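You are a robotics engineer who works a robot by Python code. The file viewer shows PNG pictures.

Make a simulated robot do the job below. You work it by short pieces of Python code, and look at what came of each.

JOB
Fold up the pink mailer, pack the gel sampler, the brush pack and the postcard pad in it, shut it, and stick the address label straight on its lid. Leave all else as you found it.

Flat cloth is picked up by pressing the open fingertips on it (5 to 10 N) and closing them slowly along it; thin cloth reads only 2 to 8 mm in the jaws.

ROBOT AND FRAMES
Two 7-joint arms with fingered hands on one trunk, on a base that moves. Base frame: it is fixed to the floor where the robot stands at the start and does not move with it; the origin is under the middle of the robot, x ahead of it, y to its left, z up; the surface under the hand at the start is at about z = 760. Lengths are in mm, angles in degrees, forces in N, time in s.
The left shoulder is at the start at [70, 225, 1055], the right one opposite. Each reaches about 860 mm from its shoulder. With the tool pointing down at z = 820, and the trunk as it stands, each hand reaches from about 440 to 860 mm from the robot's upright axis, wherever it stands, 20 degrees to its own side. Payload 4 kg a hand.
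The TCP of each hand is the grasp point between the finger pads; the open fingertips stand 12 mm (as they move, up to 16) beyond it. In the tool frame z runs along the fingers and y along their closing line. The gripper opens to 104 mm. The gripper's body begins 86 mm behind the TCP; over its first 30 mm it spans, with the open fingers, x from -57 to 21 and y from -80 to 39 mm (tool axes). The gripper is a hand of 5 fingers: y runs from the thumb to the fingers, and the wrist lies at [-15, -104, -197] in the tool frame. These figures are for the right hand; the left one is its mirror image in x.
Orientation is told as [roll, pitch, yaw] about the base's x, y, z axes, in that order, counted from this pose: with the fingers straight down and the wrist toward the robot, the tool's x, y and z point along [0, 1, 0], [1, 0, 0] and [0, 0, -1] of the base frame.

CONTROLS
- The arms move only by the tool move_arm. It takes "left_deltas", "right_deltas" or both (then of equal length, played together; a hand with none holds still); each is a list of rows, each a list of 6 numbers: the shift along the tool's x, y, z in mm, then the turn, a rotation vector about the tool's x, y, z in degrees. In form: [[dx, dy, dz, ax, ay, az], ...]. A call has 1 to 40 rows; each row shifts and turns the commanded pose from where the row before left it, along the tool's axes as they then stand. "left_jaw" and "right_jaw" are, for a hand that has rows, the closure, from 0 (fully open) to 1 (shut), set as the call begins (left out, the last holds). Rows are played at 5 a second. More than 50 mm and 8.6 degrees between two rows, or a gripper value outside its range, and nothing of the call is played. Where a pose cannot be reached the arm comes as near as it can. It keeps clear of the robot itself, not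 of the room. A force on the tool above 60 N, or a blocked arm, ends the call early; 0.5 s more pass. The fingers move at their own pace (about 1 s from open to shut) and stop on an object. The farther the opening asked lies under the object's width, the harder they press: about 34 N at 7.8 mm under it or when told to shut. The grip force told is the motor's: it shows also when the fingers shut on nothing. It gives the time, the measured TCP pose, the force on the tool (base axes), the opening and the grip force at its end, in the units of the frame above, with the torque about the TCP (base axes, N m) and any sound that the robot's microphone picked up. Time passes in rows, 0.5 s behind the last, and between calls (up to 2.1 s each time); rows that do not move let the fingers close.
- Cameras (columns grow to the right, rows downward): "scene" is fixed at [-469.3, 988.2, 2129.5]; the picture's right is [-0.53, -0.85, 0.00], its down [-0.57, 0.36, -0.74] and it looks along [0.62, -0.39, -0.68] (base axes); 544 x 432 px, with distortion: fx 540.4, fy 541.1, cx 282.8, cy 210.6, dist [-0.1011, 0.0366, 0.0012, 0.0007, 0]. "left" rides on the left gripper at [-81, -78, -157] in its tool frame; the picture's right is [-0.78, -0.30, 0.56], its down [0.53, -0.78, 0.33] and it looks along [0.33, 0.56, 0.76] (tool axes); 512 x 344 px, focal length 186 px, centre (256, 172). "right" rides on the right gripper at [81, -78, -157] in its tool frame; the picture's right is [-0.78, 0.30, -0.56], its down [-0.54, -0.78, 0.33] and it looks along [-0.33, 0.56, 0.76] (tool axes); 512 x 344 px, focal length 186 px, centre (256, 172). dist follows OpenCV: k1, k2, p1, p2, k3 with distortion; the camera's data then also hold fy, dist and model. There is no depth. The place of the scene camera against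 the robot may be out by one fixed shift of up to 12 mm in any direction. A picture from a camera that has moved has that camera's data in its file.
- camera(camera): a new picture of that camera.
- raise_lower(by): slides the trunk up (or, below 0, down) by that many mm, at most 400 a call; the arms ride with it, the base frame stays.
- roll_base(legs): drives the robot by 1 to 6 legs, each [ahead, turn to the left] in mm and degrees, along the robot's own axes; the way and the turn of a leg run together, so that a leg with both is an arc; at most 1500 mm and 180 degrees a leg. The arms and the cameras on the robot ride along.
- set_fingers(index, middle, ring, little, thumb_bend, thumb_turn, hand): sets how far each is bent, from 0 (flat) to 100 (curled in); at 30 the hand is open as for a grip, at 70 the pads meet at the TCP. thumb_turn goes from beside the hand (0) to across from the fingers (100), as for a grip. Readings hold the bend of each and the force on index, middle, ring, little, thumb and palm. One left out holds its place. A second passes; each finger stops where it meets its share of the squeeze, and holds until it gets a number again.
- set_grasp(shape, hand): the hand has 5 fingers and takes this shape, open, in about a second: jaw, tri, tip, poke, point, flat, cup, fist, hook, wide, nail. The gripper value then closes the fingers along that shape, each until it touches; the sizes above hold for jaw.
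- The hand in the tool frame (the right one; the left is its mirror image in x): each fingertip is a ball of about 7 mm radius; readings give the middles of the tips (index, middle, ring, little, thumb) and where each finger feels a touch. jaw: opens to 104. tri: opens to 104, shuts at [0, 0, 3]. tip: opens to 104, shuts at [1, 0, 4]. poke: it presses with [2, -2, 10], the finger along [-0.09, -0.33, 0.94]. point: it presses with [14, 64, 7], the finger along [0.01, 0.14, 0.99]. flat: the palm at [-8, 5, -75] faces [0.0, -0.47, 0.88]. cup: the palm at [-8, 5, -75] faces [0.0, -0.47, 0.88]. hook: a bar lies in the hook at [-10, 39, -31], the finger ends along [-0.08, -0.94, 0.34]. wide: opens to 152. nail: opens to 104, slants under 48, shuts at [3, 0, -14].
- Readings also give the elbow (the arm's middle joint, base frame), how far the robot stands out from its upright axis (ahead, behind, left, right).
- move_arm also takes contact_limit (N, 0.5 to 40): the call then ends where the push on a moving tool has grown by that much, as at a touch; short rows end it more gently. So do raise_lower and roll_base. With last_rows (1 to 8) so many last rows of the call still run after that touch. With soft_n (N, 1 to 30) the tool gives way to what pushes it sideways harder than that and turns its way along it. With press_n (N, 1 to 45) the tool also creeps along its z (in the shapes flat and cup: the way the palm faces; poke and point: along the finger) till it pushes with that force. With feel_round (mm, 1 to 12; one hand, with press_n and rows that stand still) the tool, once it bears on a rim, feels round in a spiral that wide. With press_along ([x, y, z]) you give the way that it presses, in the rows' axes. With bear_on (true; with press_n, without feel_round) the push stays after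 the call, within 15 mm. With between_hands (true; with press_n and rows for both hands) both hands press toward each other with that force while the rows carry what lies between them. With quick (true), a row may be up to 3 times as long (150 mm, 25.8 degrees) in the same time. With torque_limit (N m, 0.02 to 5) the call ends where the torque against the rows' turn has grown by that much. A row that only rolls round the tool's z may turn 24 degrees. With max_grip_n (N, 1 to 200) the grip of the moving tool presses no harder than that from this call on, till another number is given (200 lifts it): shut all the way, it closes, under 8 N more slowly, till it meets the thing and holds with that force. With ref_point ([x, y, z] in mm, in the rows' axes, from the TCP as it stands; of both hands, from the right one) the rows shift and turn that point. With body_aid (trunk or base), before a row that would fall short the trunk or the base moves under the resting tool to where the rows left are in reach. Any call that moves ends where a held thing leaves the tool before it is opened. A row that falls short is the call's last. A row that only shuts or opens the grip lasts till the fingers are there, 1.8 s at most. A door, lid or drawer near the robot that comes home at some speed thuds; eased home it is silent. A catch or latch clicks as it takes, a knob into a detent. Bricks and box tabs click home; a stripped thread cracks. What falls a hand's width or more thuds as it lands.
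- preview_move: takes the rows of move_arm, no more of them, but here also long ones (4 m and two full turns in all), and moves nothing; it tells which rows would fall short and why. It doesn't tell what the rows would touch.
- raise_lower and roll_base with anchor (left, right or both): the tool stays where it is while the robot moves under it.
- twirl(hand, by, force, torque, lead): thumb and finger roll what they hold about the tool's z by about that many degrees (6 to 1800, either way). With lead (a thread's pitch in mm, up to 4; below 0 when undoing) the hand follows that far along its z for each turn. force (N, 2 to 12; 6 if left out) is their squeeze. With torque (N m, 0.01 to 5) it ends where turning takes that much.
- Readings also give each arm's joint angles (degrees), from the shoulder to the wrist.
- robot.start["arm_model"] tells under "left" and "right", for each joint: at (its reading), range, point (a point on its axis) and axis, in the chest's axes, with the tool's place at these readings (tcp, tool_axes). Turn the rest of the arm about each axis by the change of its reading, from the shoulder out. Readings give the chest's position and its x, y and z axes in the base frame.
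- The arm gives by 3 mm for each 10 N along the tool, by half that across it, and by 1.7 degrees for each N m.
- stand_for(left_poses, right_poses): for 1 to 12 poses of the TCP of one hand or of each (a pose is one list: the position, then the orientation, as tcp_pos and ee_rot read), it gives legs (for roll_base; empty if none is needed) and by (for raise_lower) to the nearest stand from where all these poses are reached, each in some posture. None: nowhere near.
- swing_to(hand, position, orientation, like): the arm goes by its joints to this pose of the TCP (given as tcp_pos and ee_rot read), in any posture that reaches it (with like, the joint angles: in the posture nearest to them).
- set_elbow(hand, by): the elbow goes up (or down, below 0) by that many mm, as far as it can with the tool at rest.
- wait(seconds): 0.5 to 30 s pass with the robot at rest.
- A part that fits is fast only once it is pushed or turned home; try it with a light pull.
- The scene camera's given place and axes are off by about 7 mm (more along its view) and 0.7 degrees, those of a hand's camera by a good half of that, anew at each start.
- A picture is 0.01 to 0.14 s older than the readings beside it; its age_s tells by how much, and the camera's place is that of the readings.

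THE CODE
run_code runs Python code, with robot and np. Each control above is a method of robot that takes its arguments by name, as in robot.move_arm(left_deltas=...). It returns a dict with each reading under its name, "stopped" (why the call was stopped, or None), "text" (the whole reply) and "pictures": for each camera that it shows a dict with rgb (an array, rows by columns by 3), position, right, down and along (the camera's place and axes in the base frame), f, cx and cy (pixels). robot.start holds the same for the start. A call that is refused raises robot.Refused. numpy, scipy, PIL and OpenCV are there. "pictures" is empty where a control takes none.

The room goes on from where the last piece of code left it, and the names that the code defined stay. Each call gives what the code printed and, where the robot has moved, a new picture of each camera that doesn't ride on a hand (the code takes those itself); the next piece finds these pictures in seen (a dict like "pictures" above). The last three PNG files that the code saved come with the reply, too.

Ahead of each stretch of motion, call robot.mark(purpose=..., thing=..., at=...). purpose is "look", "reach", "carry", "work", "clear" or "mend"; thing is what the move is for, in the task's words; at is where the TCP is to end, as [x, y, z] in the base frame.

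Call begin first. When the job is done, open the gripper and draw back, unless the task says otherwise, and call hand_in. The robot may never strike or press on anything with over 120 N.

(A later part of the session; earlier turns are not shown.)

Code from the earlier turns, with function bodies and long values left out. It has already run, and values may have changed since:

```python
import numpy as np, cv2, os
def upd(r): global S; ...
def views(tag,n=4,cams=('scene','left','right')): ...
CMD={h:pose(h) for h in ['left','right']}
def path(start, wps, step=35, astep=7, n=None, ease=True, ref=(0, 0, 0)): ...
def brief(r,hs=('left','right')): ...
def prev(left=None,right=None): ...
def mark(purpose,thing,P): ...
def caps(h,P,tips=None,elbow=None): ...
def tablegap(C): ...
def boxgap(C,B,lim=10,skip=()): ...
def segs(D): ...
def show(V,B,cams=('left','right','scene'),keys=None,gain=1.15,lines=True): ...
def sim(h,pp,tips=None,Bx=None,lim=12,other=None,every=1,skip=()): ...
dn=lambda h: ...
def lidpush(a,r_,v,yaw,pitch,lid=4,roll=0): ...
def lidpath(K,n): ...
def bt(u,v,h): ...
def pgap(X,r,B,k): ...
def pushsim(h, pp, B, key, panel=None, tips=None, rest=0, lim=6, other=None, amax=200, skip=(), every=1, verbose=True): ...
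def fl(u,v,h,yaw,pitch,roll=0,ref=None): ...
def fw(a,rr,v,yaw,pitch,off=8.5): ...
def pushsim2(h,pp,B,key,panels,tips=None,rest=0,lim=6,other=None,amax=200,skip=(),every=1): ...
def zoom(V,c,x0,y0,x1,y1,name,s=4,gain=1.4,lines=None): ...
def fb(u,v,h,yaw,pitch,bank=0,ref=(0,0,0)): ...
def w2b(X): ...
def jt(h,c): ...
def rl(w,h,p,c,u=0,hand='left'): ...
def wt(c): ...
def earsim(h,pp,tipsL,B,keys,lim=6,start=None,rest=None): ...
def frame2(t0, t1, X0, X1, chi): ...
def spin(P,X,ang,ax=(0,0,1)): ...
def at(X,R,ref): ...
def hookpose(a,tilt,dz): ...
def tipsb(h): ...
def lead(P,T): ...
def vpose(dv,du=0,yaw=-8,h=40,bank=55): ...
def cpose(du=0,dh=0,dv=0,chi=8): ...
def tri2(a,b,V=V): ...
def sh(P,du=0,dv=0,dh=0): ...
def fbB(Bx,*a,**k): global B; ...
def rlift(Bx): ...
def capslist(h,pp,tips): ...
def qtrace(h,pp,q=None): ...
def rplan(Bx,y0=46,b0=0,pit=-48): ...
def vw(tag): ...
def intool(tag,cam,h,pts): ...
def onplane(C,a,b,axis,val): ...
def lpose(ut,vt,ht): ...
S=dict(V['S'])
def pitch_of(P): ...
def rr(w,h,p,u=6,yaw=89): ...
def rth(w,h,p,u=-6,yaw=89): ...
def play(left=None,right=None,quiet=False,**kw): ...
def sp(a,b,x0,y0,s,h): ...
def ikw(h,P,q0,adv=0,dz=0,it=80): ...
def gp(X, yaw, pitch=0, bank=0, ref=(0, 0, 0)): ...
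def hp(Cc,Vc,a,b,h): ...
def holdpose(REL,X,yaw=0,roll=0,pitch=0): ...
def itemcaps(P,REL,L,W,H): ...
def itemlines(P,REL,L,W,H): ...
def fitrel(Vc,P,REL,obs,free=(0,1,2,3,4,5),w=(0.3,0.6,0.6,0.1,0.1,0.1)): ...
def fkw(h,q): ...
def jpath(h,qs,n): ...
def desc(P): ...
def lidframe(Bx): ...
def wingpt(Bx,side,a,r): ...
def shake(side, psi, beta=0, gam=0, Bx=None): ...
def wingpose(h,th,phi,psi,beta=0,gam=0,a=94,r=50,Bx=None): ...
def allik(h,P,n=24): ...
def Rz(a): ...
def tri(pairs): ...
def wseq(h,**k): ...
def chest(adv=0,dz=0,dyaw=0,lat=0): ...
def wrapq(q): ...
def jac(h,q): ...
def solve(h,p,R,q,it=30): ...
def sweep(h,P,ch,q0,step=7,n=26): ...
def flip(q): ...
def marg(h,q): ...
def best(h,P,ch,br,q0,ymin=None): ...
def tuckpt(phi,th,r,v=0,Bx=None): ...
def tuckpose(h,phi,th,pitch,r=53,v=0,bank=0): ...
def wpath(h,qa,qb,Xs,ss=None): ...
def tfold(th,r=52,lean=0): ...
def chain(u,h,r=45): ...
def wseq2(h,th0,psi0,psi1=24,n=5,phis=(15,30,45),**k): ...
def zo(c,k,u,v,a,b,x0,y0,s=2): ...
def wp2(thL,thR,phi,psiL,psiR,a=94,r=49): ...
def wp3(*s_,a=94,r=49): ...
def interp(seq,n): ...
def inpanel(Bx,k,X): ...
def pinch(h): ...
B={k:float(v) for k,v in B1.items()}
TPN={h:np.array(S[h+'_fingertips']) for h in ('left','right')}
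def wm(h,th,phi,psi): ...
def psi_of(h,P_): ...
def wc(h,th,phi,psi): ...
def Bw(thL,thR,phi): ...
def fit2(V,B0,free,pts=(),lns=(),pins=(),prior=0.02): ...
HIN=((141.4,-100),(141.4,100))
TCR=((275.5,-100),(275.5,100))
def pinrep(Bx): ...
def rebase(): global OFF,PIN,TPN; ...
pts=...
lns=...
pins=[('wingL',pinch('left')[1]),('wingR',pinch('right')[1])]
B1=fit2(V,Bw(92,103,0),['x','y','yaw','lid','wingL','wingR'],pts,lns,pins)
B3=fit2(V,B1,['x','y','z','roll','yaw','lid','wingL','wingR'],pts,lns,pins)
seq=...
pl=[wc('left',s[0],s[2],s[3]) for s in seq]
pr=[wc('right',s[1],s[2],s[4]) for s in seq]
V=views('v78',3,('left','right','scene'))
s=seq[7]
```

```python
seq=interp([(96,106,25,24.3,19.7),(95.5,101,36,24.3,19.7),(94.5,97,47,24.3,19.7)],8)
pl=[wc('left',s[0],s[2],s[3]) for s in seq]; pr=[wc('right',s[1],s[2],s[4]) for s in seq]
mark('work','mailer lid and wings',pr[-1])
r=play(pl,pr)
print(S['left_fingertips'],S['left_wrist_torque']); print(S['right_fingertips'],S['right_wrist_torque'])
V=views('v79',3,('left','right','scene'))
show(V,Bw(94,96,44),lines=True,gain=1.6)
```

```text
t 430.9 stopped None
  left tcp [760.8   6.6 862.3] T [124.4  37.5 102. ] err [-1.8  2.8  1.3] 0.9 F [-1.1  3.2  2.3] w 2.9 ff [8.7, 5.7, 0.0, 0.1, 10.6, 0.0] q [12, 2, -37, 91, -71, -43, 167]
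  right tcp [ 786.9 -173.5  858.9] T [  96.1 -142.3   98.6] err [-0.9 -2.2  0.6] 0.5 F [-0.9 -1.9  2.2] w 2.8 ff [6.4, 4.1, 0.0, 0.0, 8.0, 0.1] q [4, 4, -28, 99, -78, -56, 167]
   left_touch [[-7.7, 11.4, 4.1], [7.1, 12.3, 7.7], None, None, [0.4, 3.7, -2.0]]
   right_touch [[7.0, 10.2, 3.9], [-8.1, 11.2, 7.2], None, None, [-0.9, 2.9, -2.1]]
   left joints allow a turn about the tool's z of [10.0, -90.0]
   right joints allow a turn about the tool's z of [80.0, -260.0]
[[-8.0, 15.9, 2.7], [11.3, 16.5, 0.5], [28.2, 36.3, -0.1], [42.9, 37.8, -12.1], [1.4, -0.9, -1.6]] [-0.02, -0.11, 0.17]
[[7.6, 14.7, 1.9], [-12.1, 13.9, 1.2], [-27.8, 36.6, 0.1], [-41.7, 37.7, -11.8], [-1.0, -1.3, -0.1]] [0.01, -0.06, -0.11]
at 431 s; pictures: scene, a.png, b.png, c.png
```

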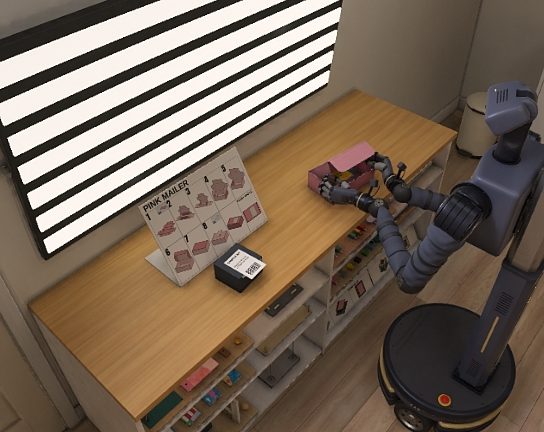

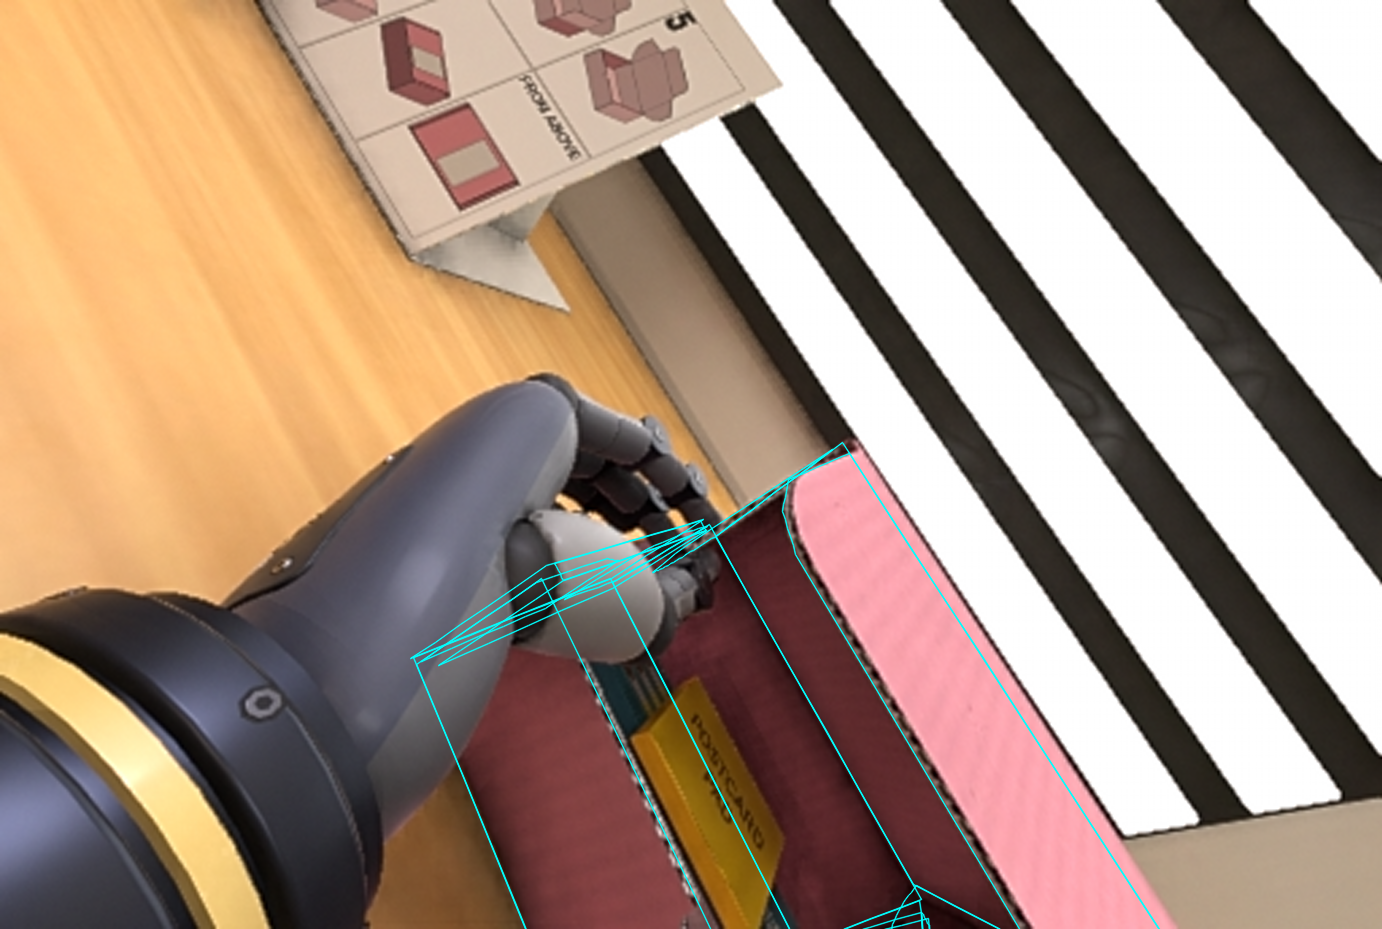

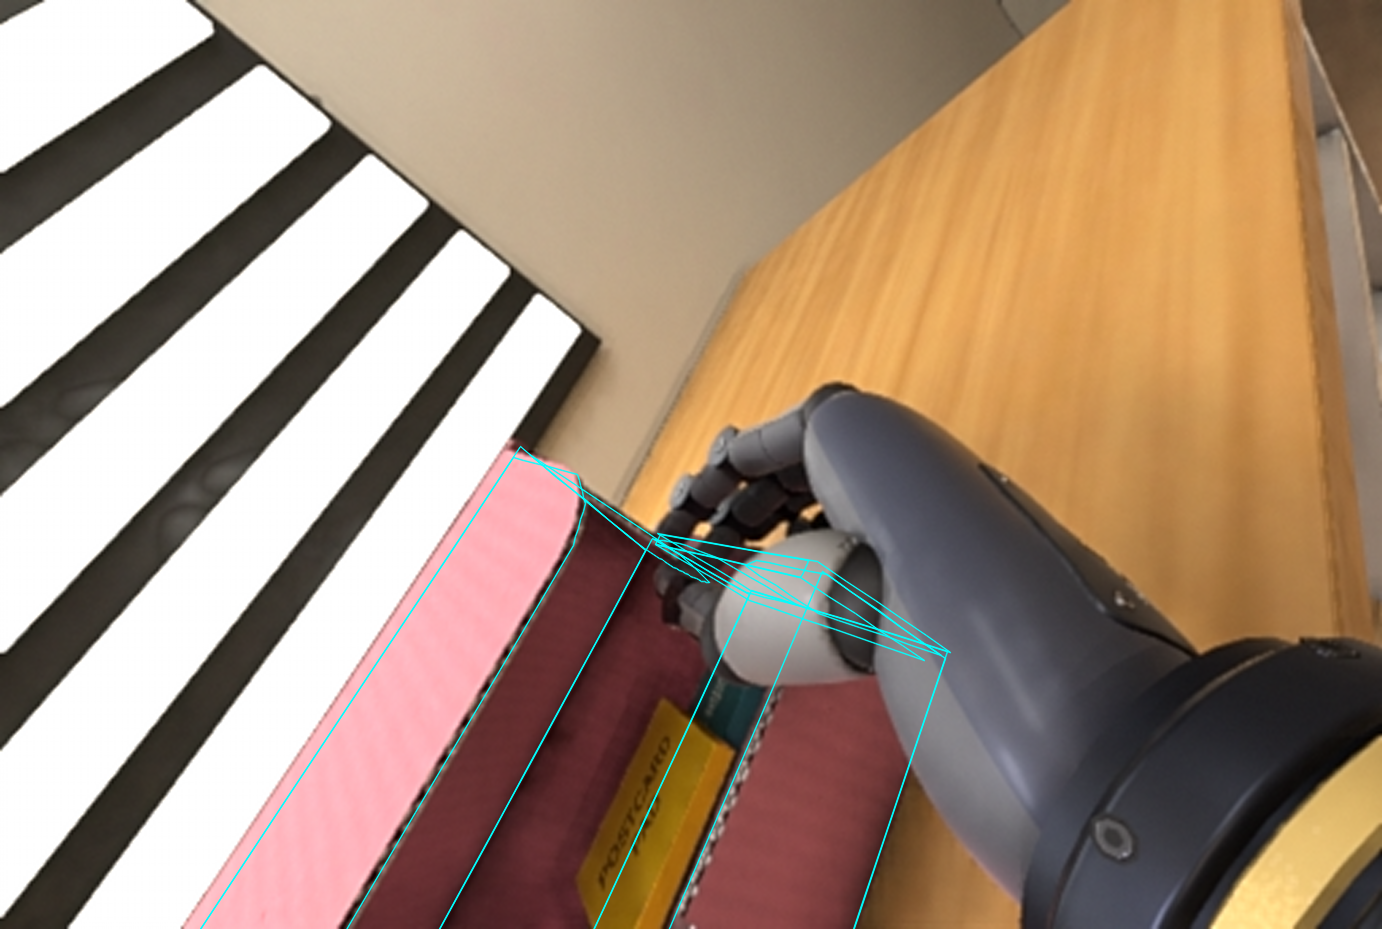

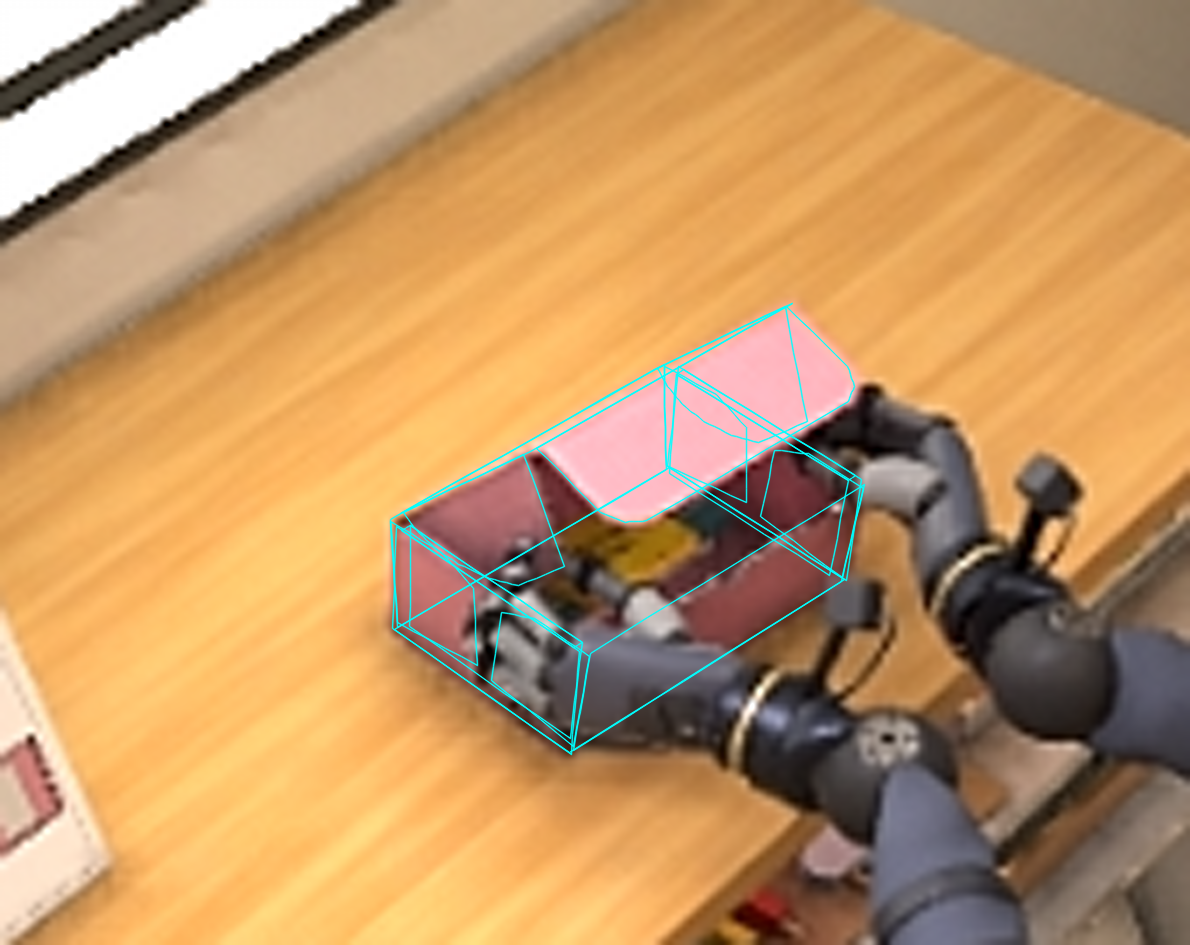

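```python
l0=CMD['left']; r0=CMD['right']
La=sh(l0,0.6,5,0); Ra=sh(r0,-0.8,-6,0)
mark('clear','mailer wings',Ra)
r=play(path(l0,[La],n=2),path(r0,[Ra],n=2))
r=play([La]*4,[Ra]*4,left_jaw=0.45,right_jaw=0.62)
V=views('v80',3,('left','right','scene'))
show(V,Bw(89,89,44),lines=True,gain=1.6)
```

```text
t 431.7 stopped None
  left tcp [761.2  10.8 862.2] T [126.1  41.4 101.9] err [-1.4  1.8  1.2] 0.5 F [-0.9  1.8  1.5] w 2.4 ff [6.1, 6.4, 0.0, 0.1, 10.7, 0.0] q [12, 3, -36, 92, -71, -43, 167]
  right tcp [ 786.5 -177.7  858. ] T [  94.5 -146.2   97.7] err [-0.9 -0.3 -0.3] 0.2 F [-0.7 -1.6  1.6] w 2.2 ff [4.8, 4.7, 0.1, 0.0, 7.9, 0.1] q [3, 4, -28, 100, -77, -55, 167]
   left_touch [[-8.5, 9.1, 3.4], [13.7, 12.4, 7.7], None, None, [0.8, 3.0, -3.4]]
   right_touch [[7.3, 9.9, 3.8], [-14.9, 10.2, 7.5], None, None, [-1.5, 4.3, -1.3]]
   left joints allow a turn about the tool's z of [10.0, -100.0]
   right joints allow a turn about the tool's z of [90.0, -260.0]
t 433.9 stopped None
  left tcp [760.5   8.7 860.1] T [124.8  39.6  99.8] err [-2.7 -0.  -0.9] 0.3 F [-0.1  0.1  0.6] w 56.7 ff [0.0, 0.0, 0.1, 0.1, 0.0, 0.1] q [12, 3, -36, 92, -70, -43, 167]
  right tcp [ 787.9 -176.8  858.6] T [  96.1 -145.7   98.3] err [0.7 0.2 0.3] 0.1 F [0.1 1.1 0.5] w 58.0 ff [0.0, 0.0, 0.0, 0.1, 0.0, 0.0] q [3, 4, -28, 100, -77, -55, 167]
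   left_mean force [-0.2, 0.48, 0.44]
   right_mean force [-0.04, -0.15, 0.25]
   left joints allow a turn about the tool's z of [10.0, -100.0]
   right joints allow a turn about the tool's z of [90.0, -260.0]
at 434 s; pictures: scene, a.png, b.png, c.png
```

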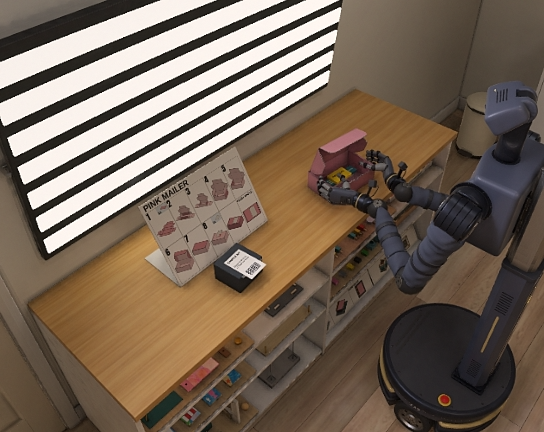

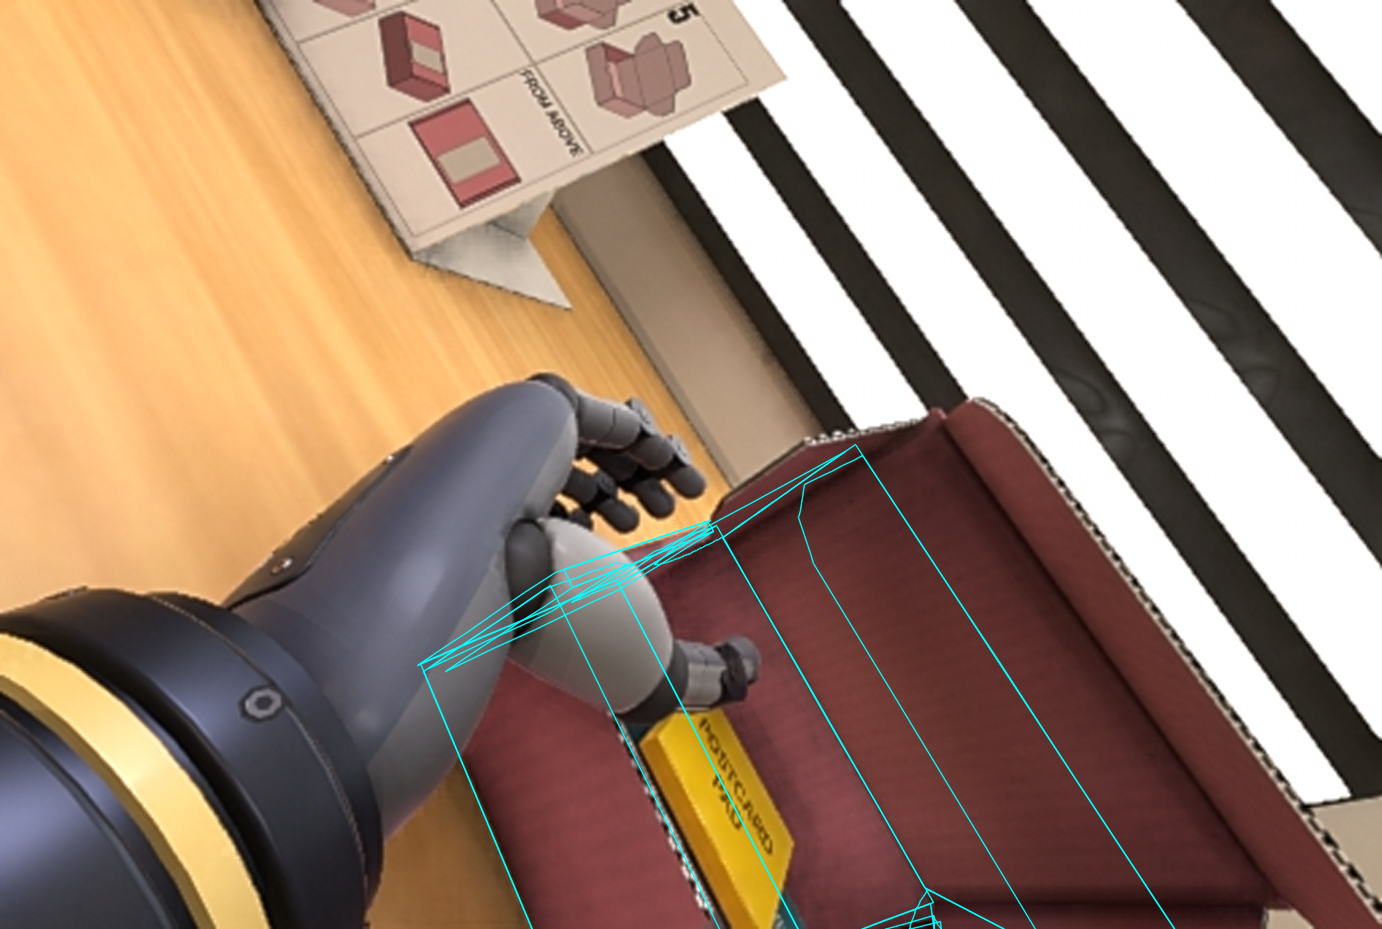

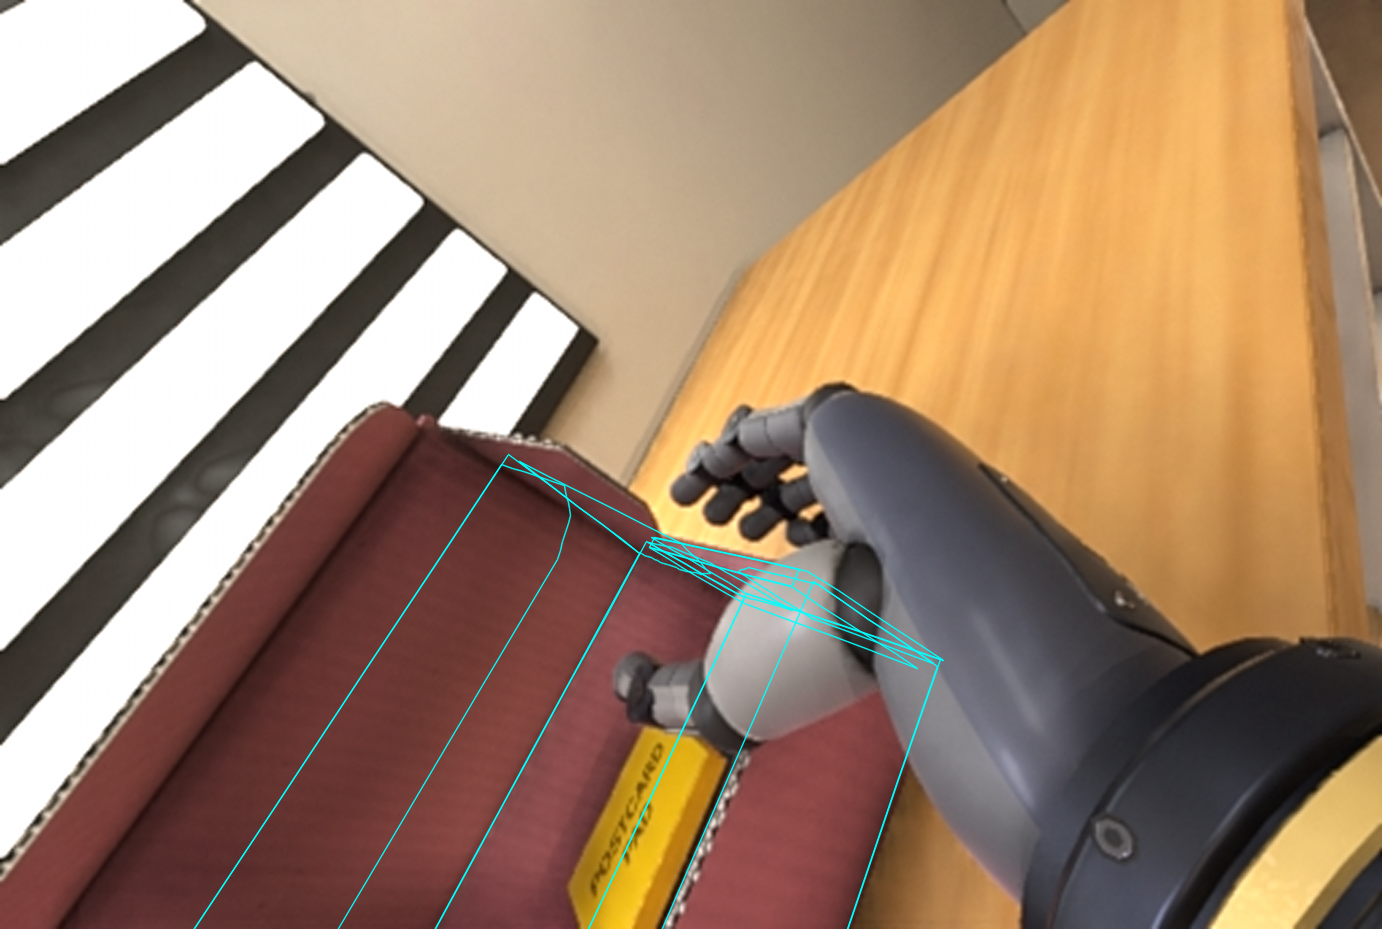

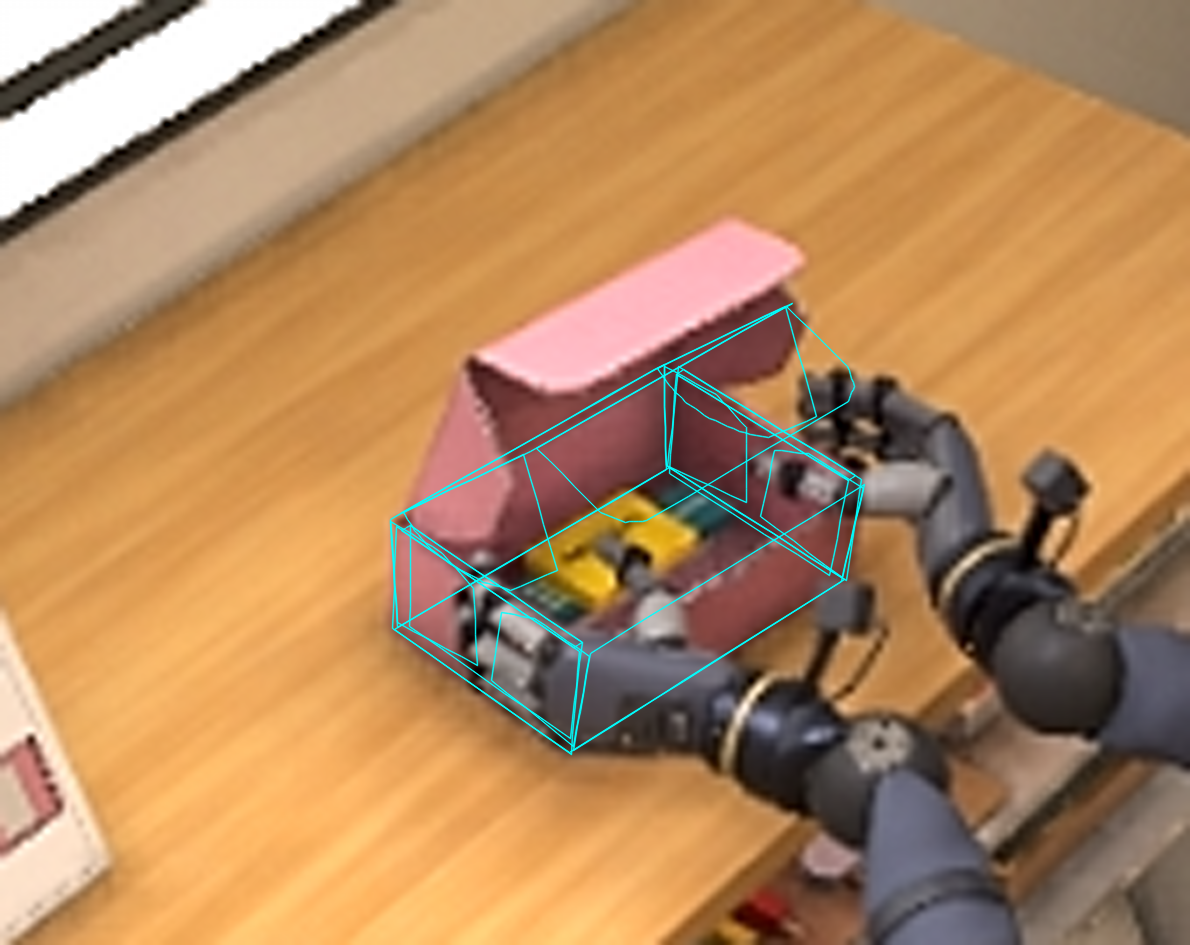

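```python
pts=[('left','wingL',248,165,807,441),('left','wingL',202,165,722,497),('left','lid',275.5,102,937,408),('left','lid',275.5,-102,1275,905),('right','wingR',248,-165,555,441),('right','wingR',202,-165,646,500),('right','lid',275.5,-102,425,415),
('scene','base',-69,112.7,570,750),('scene','base',69,112.7,392,630),('scene','lid',275.5,102,470,358),('scene','lid',275.5,-102,732,217),('scene','wingL',248,165,508,478),('scene','wingR',248,-165,805,320),('scene','front',-142.4,-109.8,860,485)]
lns=[('left','lid',*TCR,1000,530),('left','lid',*TCR,1230,850),('right','lid',*TCR,350,520),('right','lid',*TCR,80,890)]
B1=fit2(V,Bw(62,62,19),['x','y','yaw','lid','wingL','wingR'],pts,lns)
show(V,B1,lines=True,gain=1.6)
```

```text
{'x': 136.5, 'y': -58.5, 'yaw': -8.0, 'lid': 25.1, 'wingL': 79.2, 'wingR': 78.7} res [0.1, -0.6, 0.6, 0.1, -1.3, 0.9, 1.5, -1.7, 2.5, 0.2, -0.3, 0.3, 2.3, 1.2, 0.2, 0.5, 0.9, -0.2, -0.5, -0.1, 0.2, -0.2, 0.7, 0.1, 0.4, -0.8, 1.3, 0.3, -5.4, -4.1, 2.2, 2.5]
at 434 s; pictures: a.png, b.png, c.png
```

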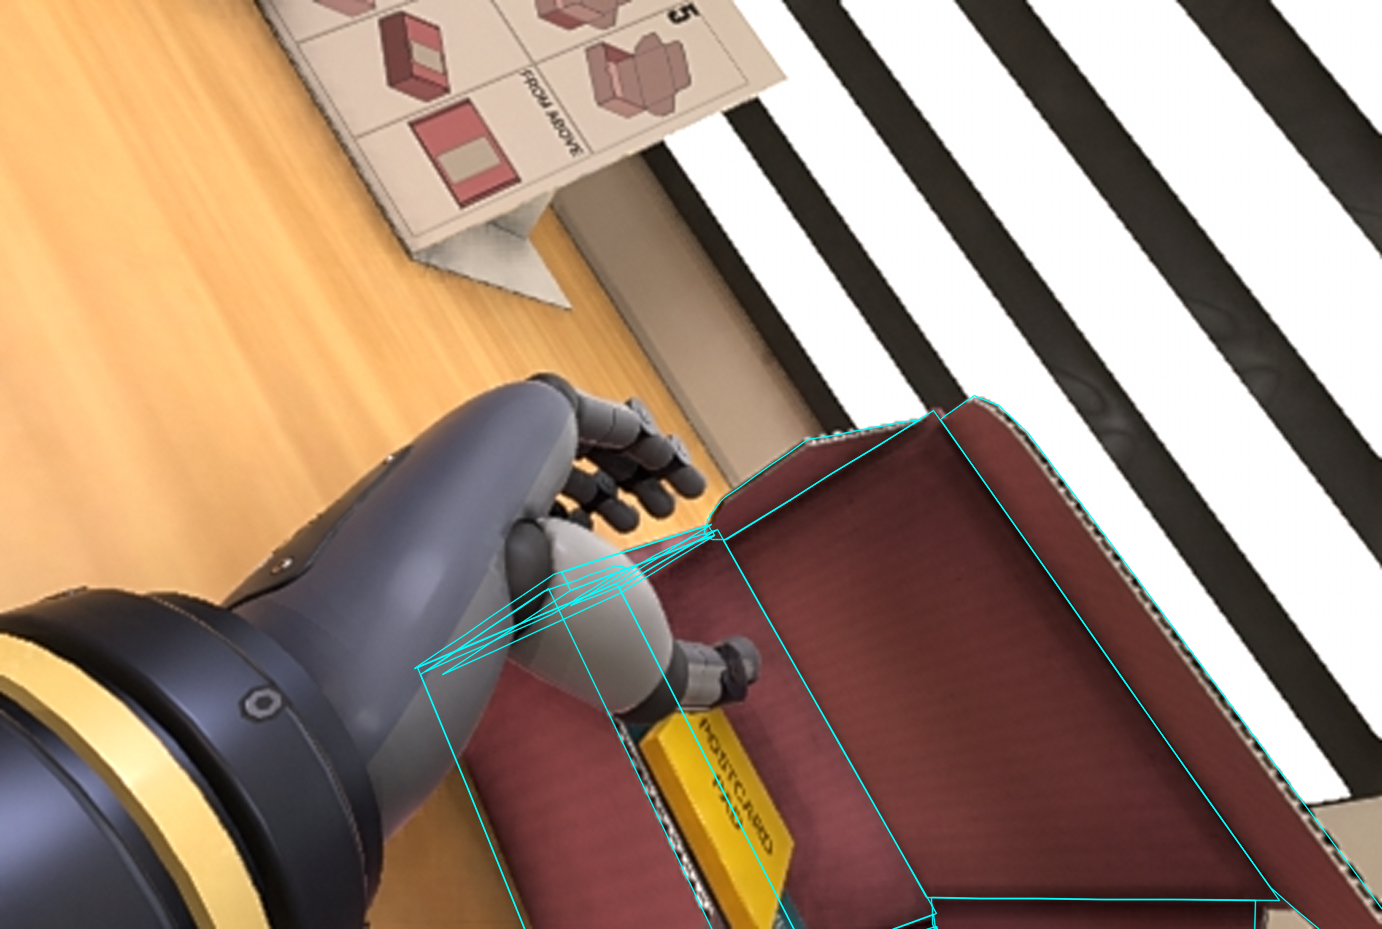

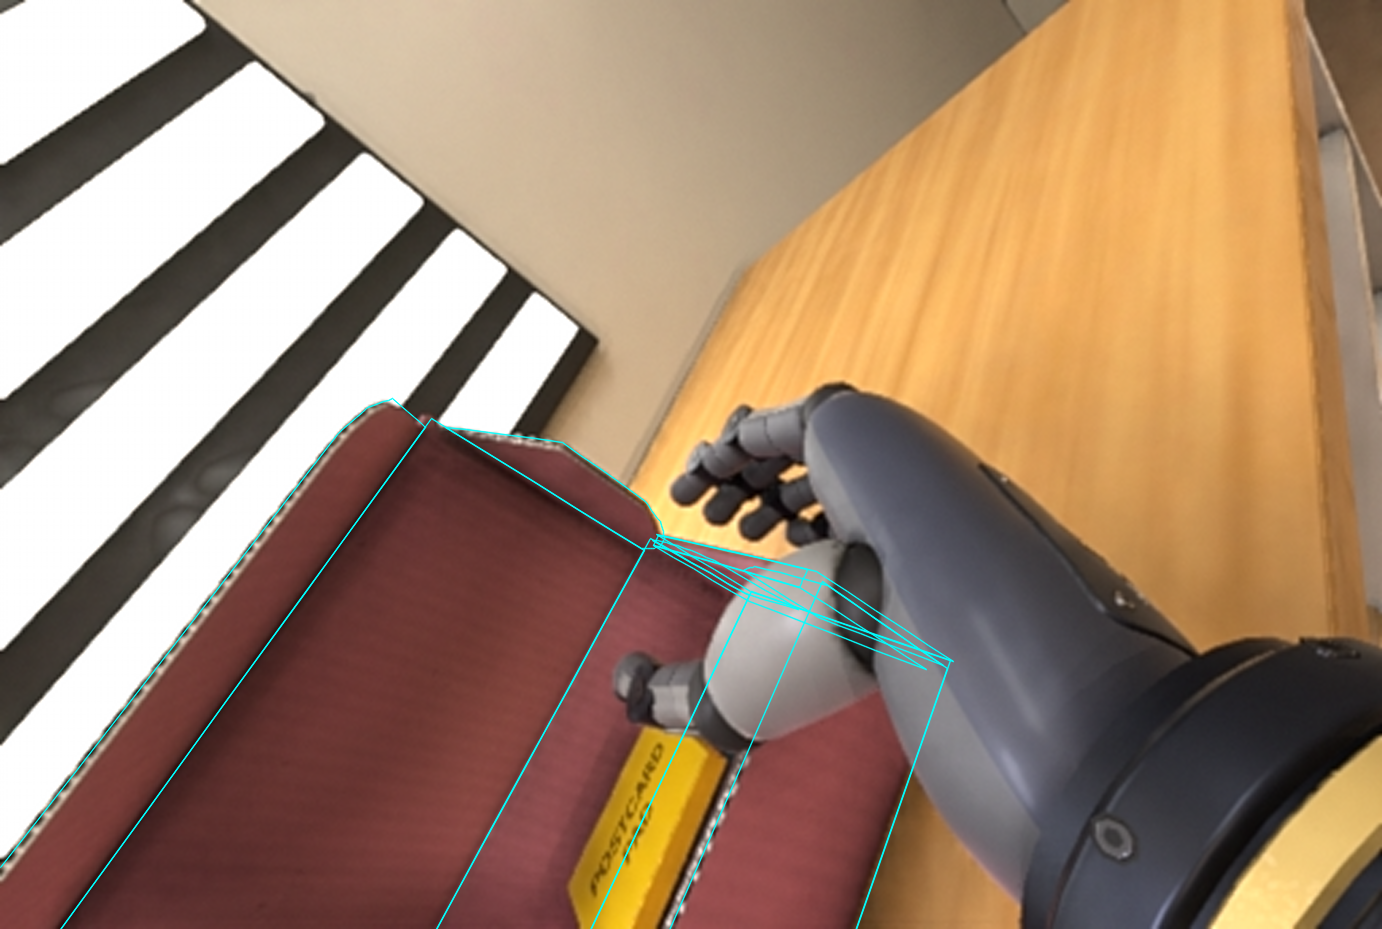

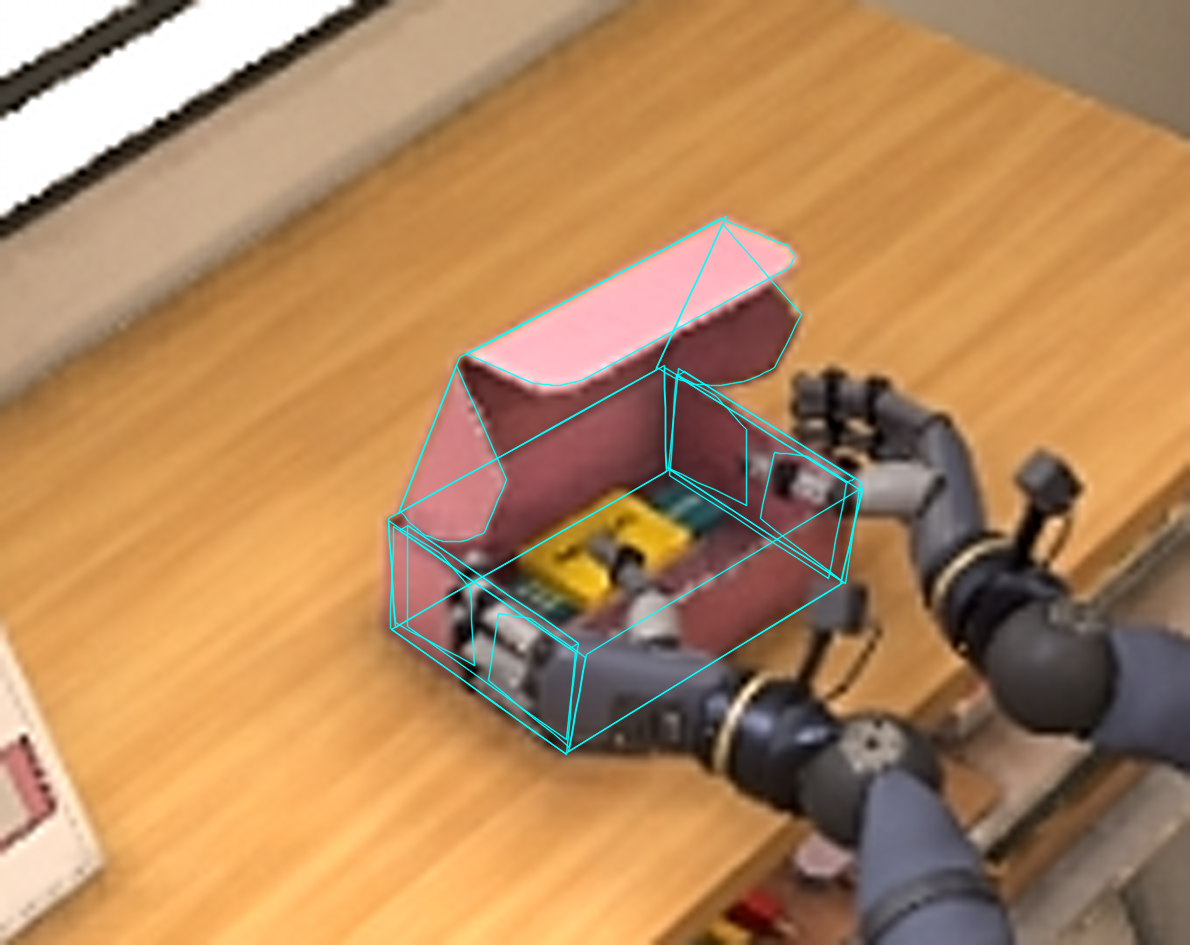

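```python
B.update(x=137.5,y=-58,yaw=-7.8,lid=25.6,wingL=79,wingR=79)
AR={'left':(94,50),'right':(94,50)}; PIN={'left':np.array([0,5.5,1.]),'right':np.array([0,5.5,1.])}
a=sh(wm('left',82,17.9,25),1.5,0,1); b=wm('right',82,17.9,22)
l0=CMD['left']; r0=CMD['right']
pl=path(l0,[a],n=7); pr=path(r0,[b],n=7)
TLo=np.array(S['left_fingertips']); TRo=np.array(S['right_fingertips'])
for x,y in zip(pl,pr): print(np.round(w2b(x[0])),boxgap(caps('left',x,TLo),B,12),'|',boxgap(caps('right',y,TRo),B,12))
r=prev(pl,pr)
```

```text
[-21.  96. 104.] wingL/f0:3.7 wingL/f1:12 sideL/f2:6.8 spineL/f2:7.7 | earFR/f2:10.7 wingR/f0:9.6 sideR/f2:5.3 sideR/f3:11.3 spineR/f2:6.4
[-18.  98. 111.] wingL/f0:4.1 wingL/f1:8 sideL/f2:10.4 spineL/f2:10.8 | wingR/f0:6.7 wingR/f1:11.8 sideR/f2:8.6 spineR/f2:9.1
[-13.  99. 120.] wingL/f0:7.1 wingL/f1:7.5 | wingR/f0:7.1 wingR/f1:7.5
[ -9. 101. 129.] wingL/f0:10.2 wingL/f1:10.6 | wingR/f1:9.4 wingR/f0:10.7
[ -4. 103. 138.]  | 
[ -1. 105. 145.]  | 
[  1. 105. 148.]  | 
preview 7 rows: every row is in reach
left fingertips at the last pose, as now bent (base frame): [[796.0, 56.0, 913.0], [796.0, 57.0, 896.0], [793.0, 59.0, 879.0], [782.0, 63.0, 865.0], [776.0, -12.0, 907.0]]
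right fingertips at the last pose, as now bent (base frame): [[840.0, -213.0, 913.0], [840.0, -213.0, 896.0], [837.0, -215.0, 880.0], [828.0, -223.0, 865.0], [802.0, -152.0, 908.0]]
at 434 s; pictures: scene
```

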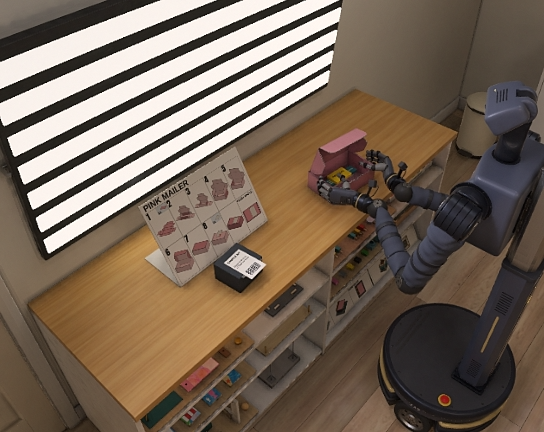

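```python
ml=sh(path(l0,[a],n=3,ease=False)[0],0,6,-4); mr=sh(path(r0,[b],n=3,ease=False)[0],0,-5,-4)
pl=path(l0,[ml,a],n=6); pr=path(r0,[mr,b],n=6)
mark('mend','mailer wings',b)
r=play(pl,pr,quiet=True)
r=robot.set_fingers(index=75,middle=75,thumb_bend=74,ring=47,little=47,hand='left'); upd(r)
r=robot.set_fingers(index=75,middle=75,thumb_bend=74,ring=47,little=47,hand='right'); upd(r); brief(r)
print(S['left_fingertips'],S['left_bend']); print(S['right_fingertips'],S['right_bend'])
pinrep(B)
V=views('v81',3,('left','right','scene'))
show(V,B,lines=True,gain=1.5)
```

```text
t 438.1 stopped None
  left tcp [783.   23.6 907. ] T [150.7  47.2 146.7] err [-2.2  0.9 -1.3] 0.2 F [-0.8  2.7  1.1] w 0.2 ff [13.9, 6.7, 0.0, 0.0, 18.4, 0.0] q [17, 4, -35, 95, -58, -43, 156]
  right tcp [ 818.2 -185.6  907.3] T [ 122.4 -163.1  147. ] err [-0.6 -0.9 -0. ] 0.4 F [-1.  -3.6  0.3] w 0.0 ff [11.6, 7.5, 0.1, 0.0, 15.5, 0.0] q [8, 6, -25, 104, -66, -53, 156]
   left_mean force [-0.63, 1.12, 0.99]
   left_touch [[-4.6, -1.1, 0.9], [14.0, 0.3, 5.0], None, None, [1.2, -3.7, 1.1]]
   right_mean force [0.38, -1.05, 0.21]
   right_touch [[5.0, 1.3, 0.8], [-2.9, 1.9, 4.1], None, None, [2.8, -2.4, 0.7]]
[[-5.0, 1.2, -1.4], [10.7, 4.5, -1.2], [28.2, 36.3, -0.1], [41.7, 39.1, -12.1], [1.0, -9.3, 3.2]] [73.0, 72.0, 47.0, 47.0, 68.0, 100.0]
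[[4.9, 3.7, -0.1], [-6.7, 6.0, -1.8], [-26.6, 36.7, 0.8], [-41.9, 39.3, -11.9], [3.0, -9.0, 3.2]] [72.0, 72.0, 47.0, 47.0, 70.0, 100.0]
left [ 1.1 -3.4  0.9] a,r,off [94.  53.3  9.9]
right [ 1.6 -2.2  1.2] a,r,off [96.5 51.3  8.2]
at 438 s; pictures: scene, a.png, b.png, c.png
```

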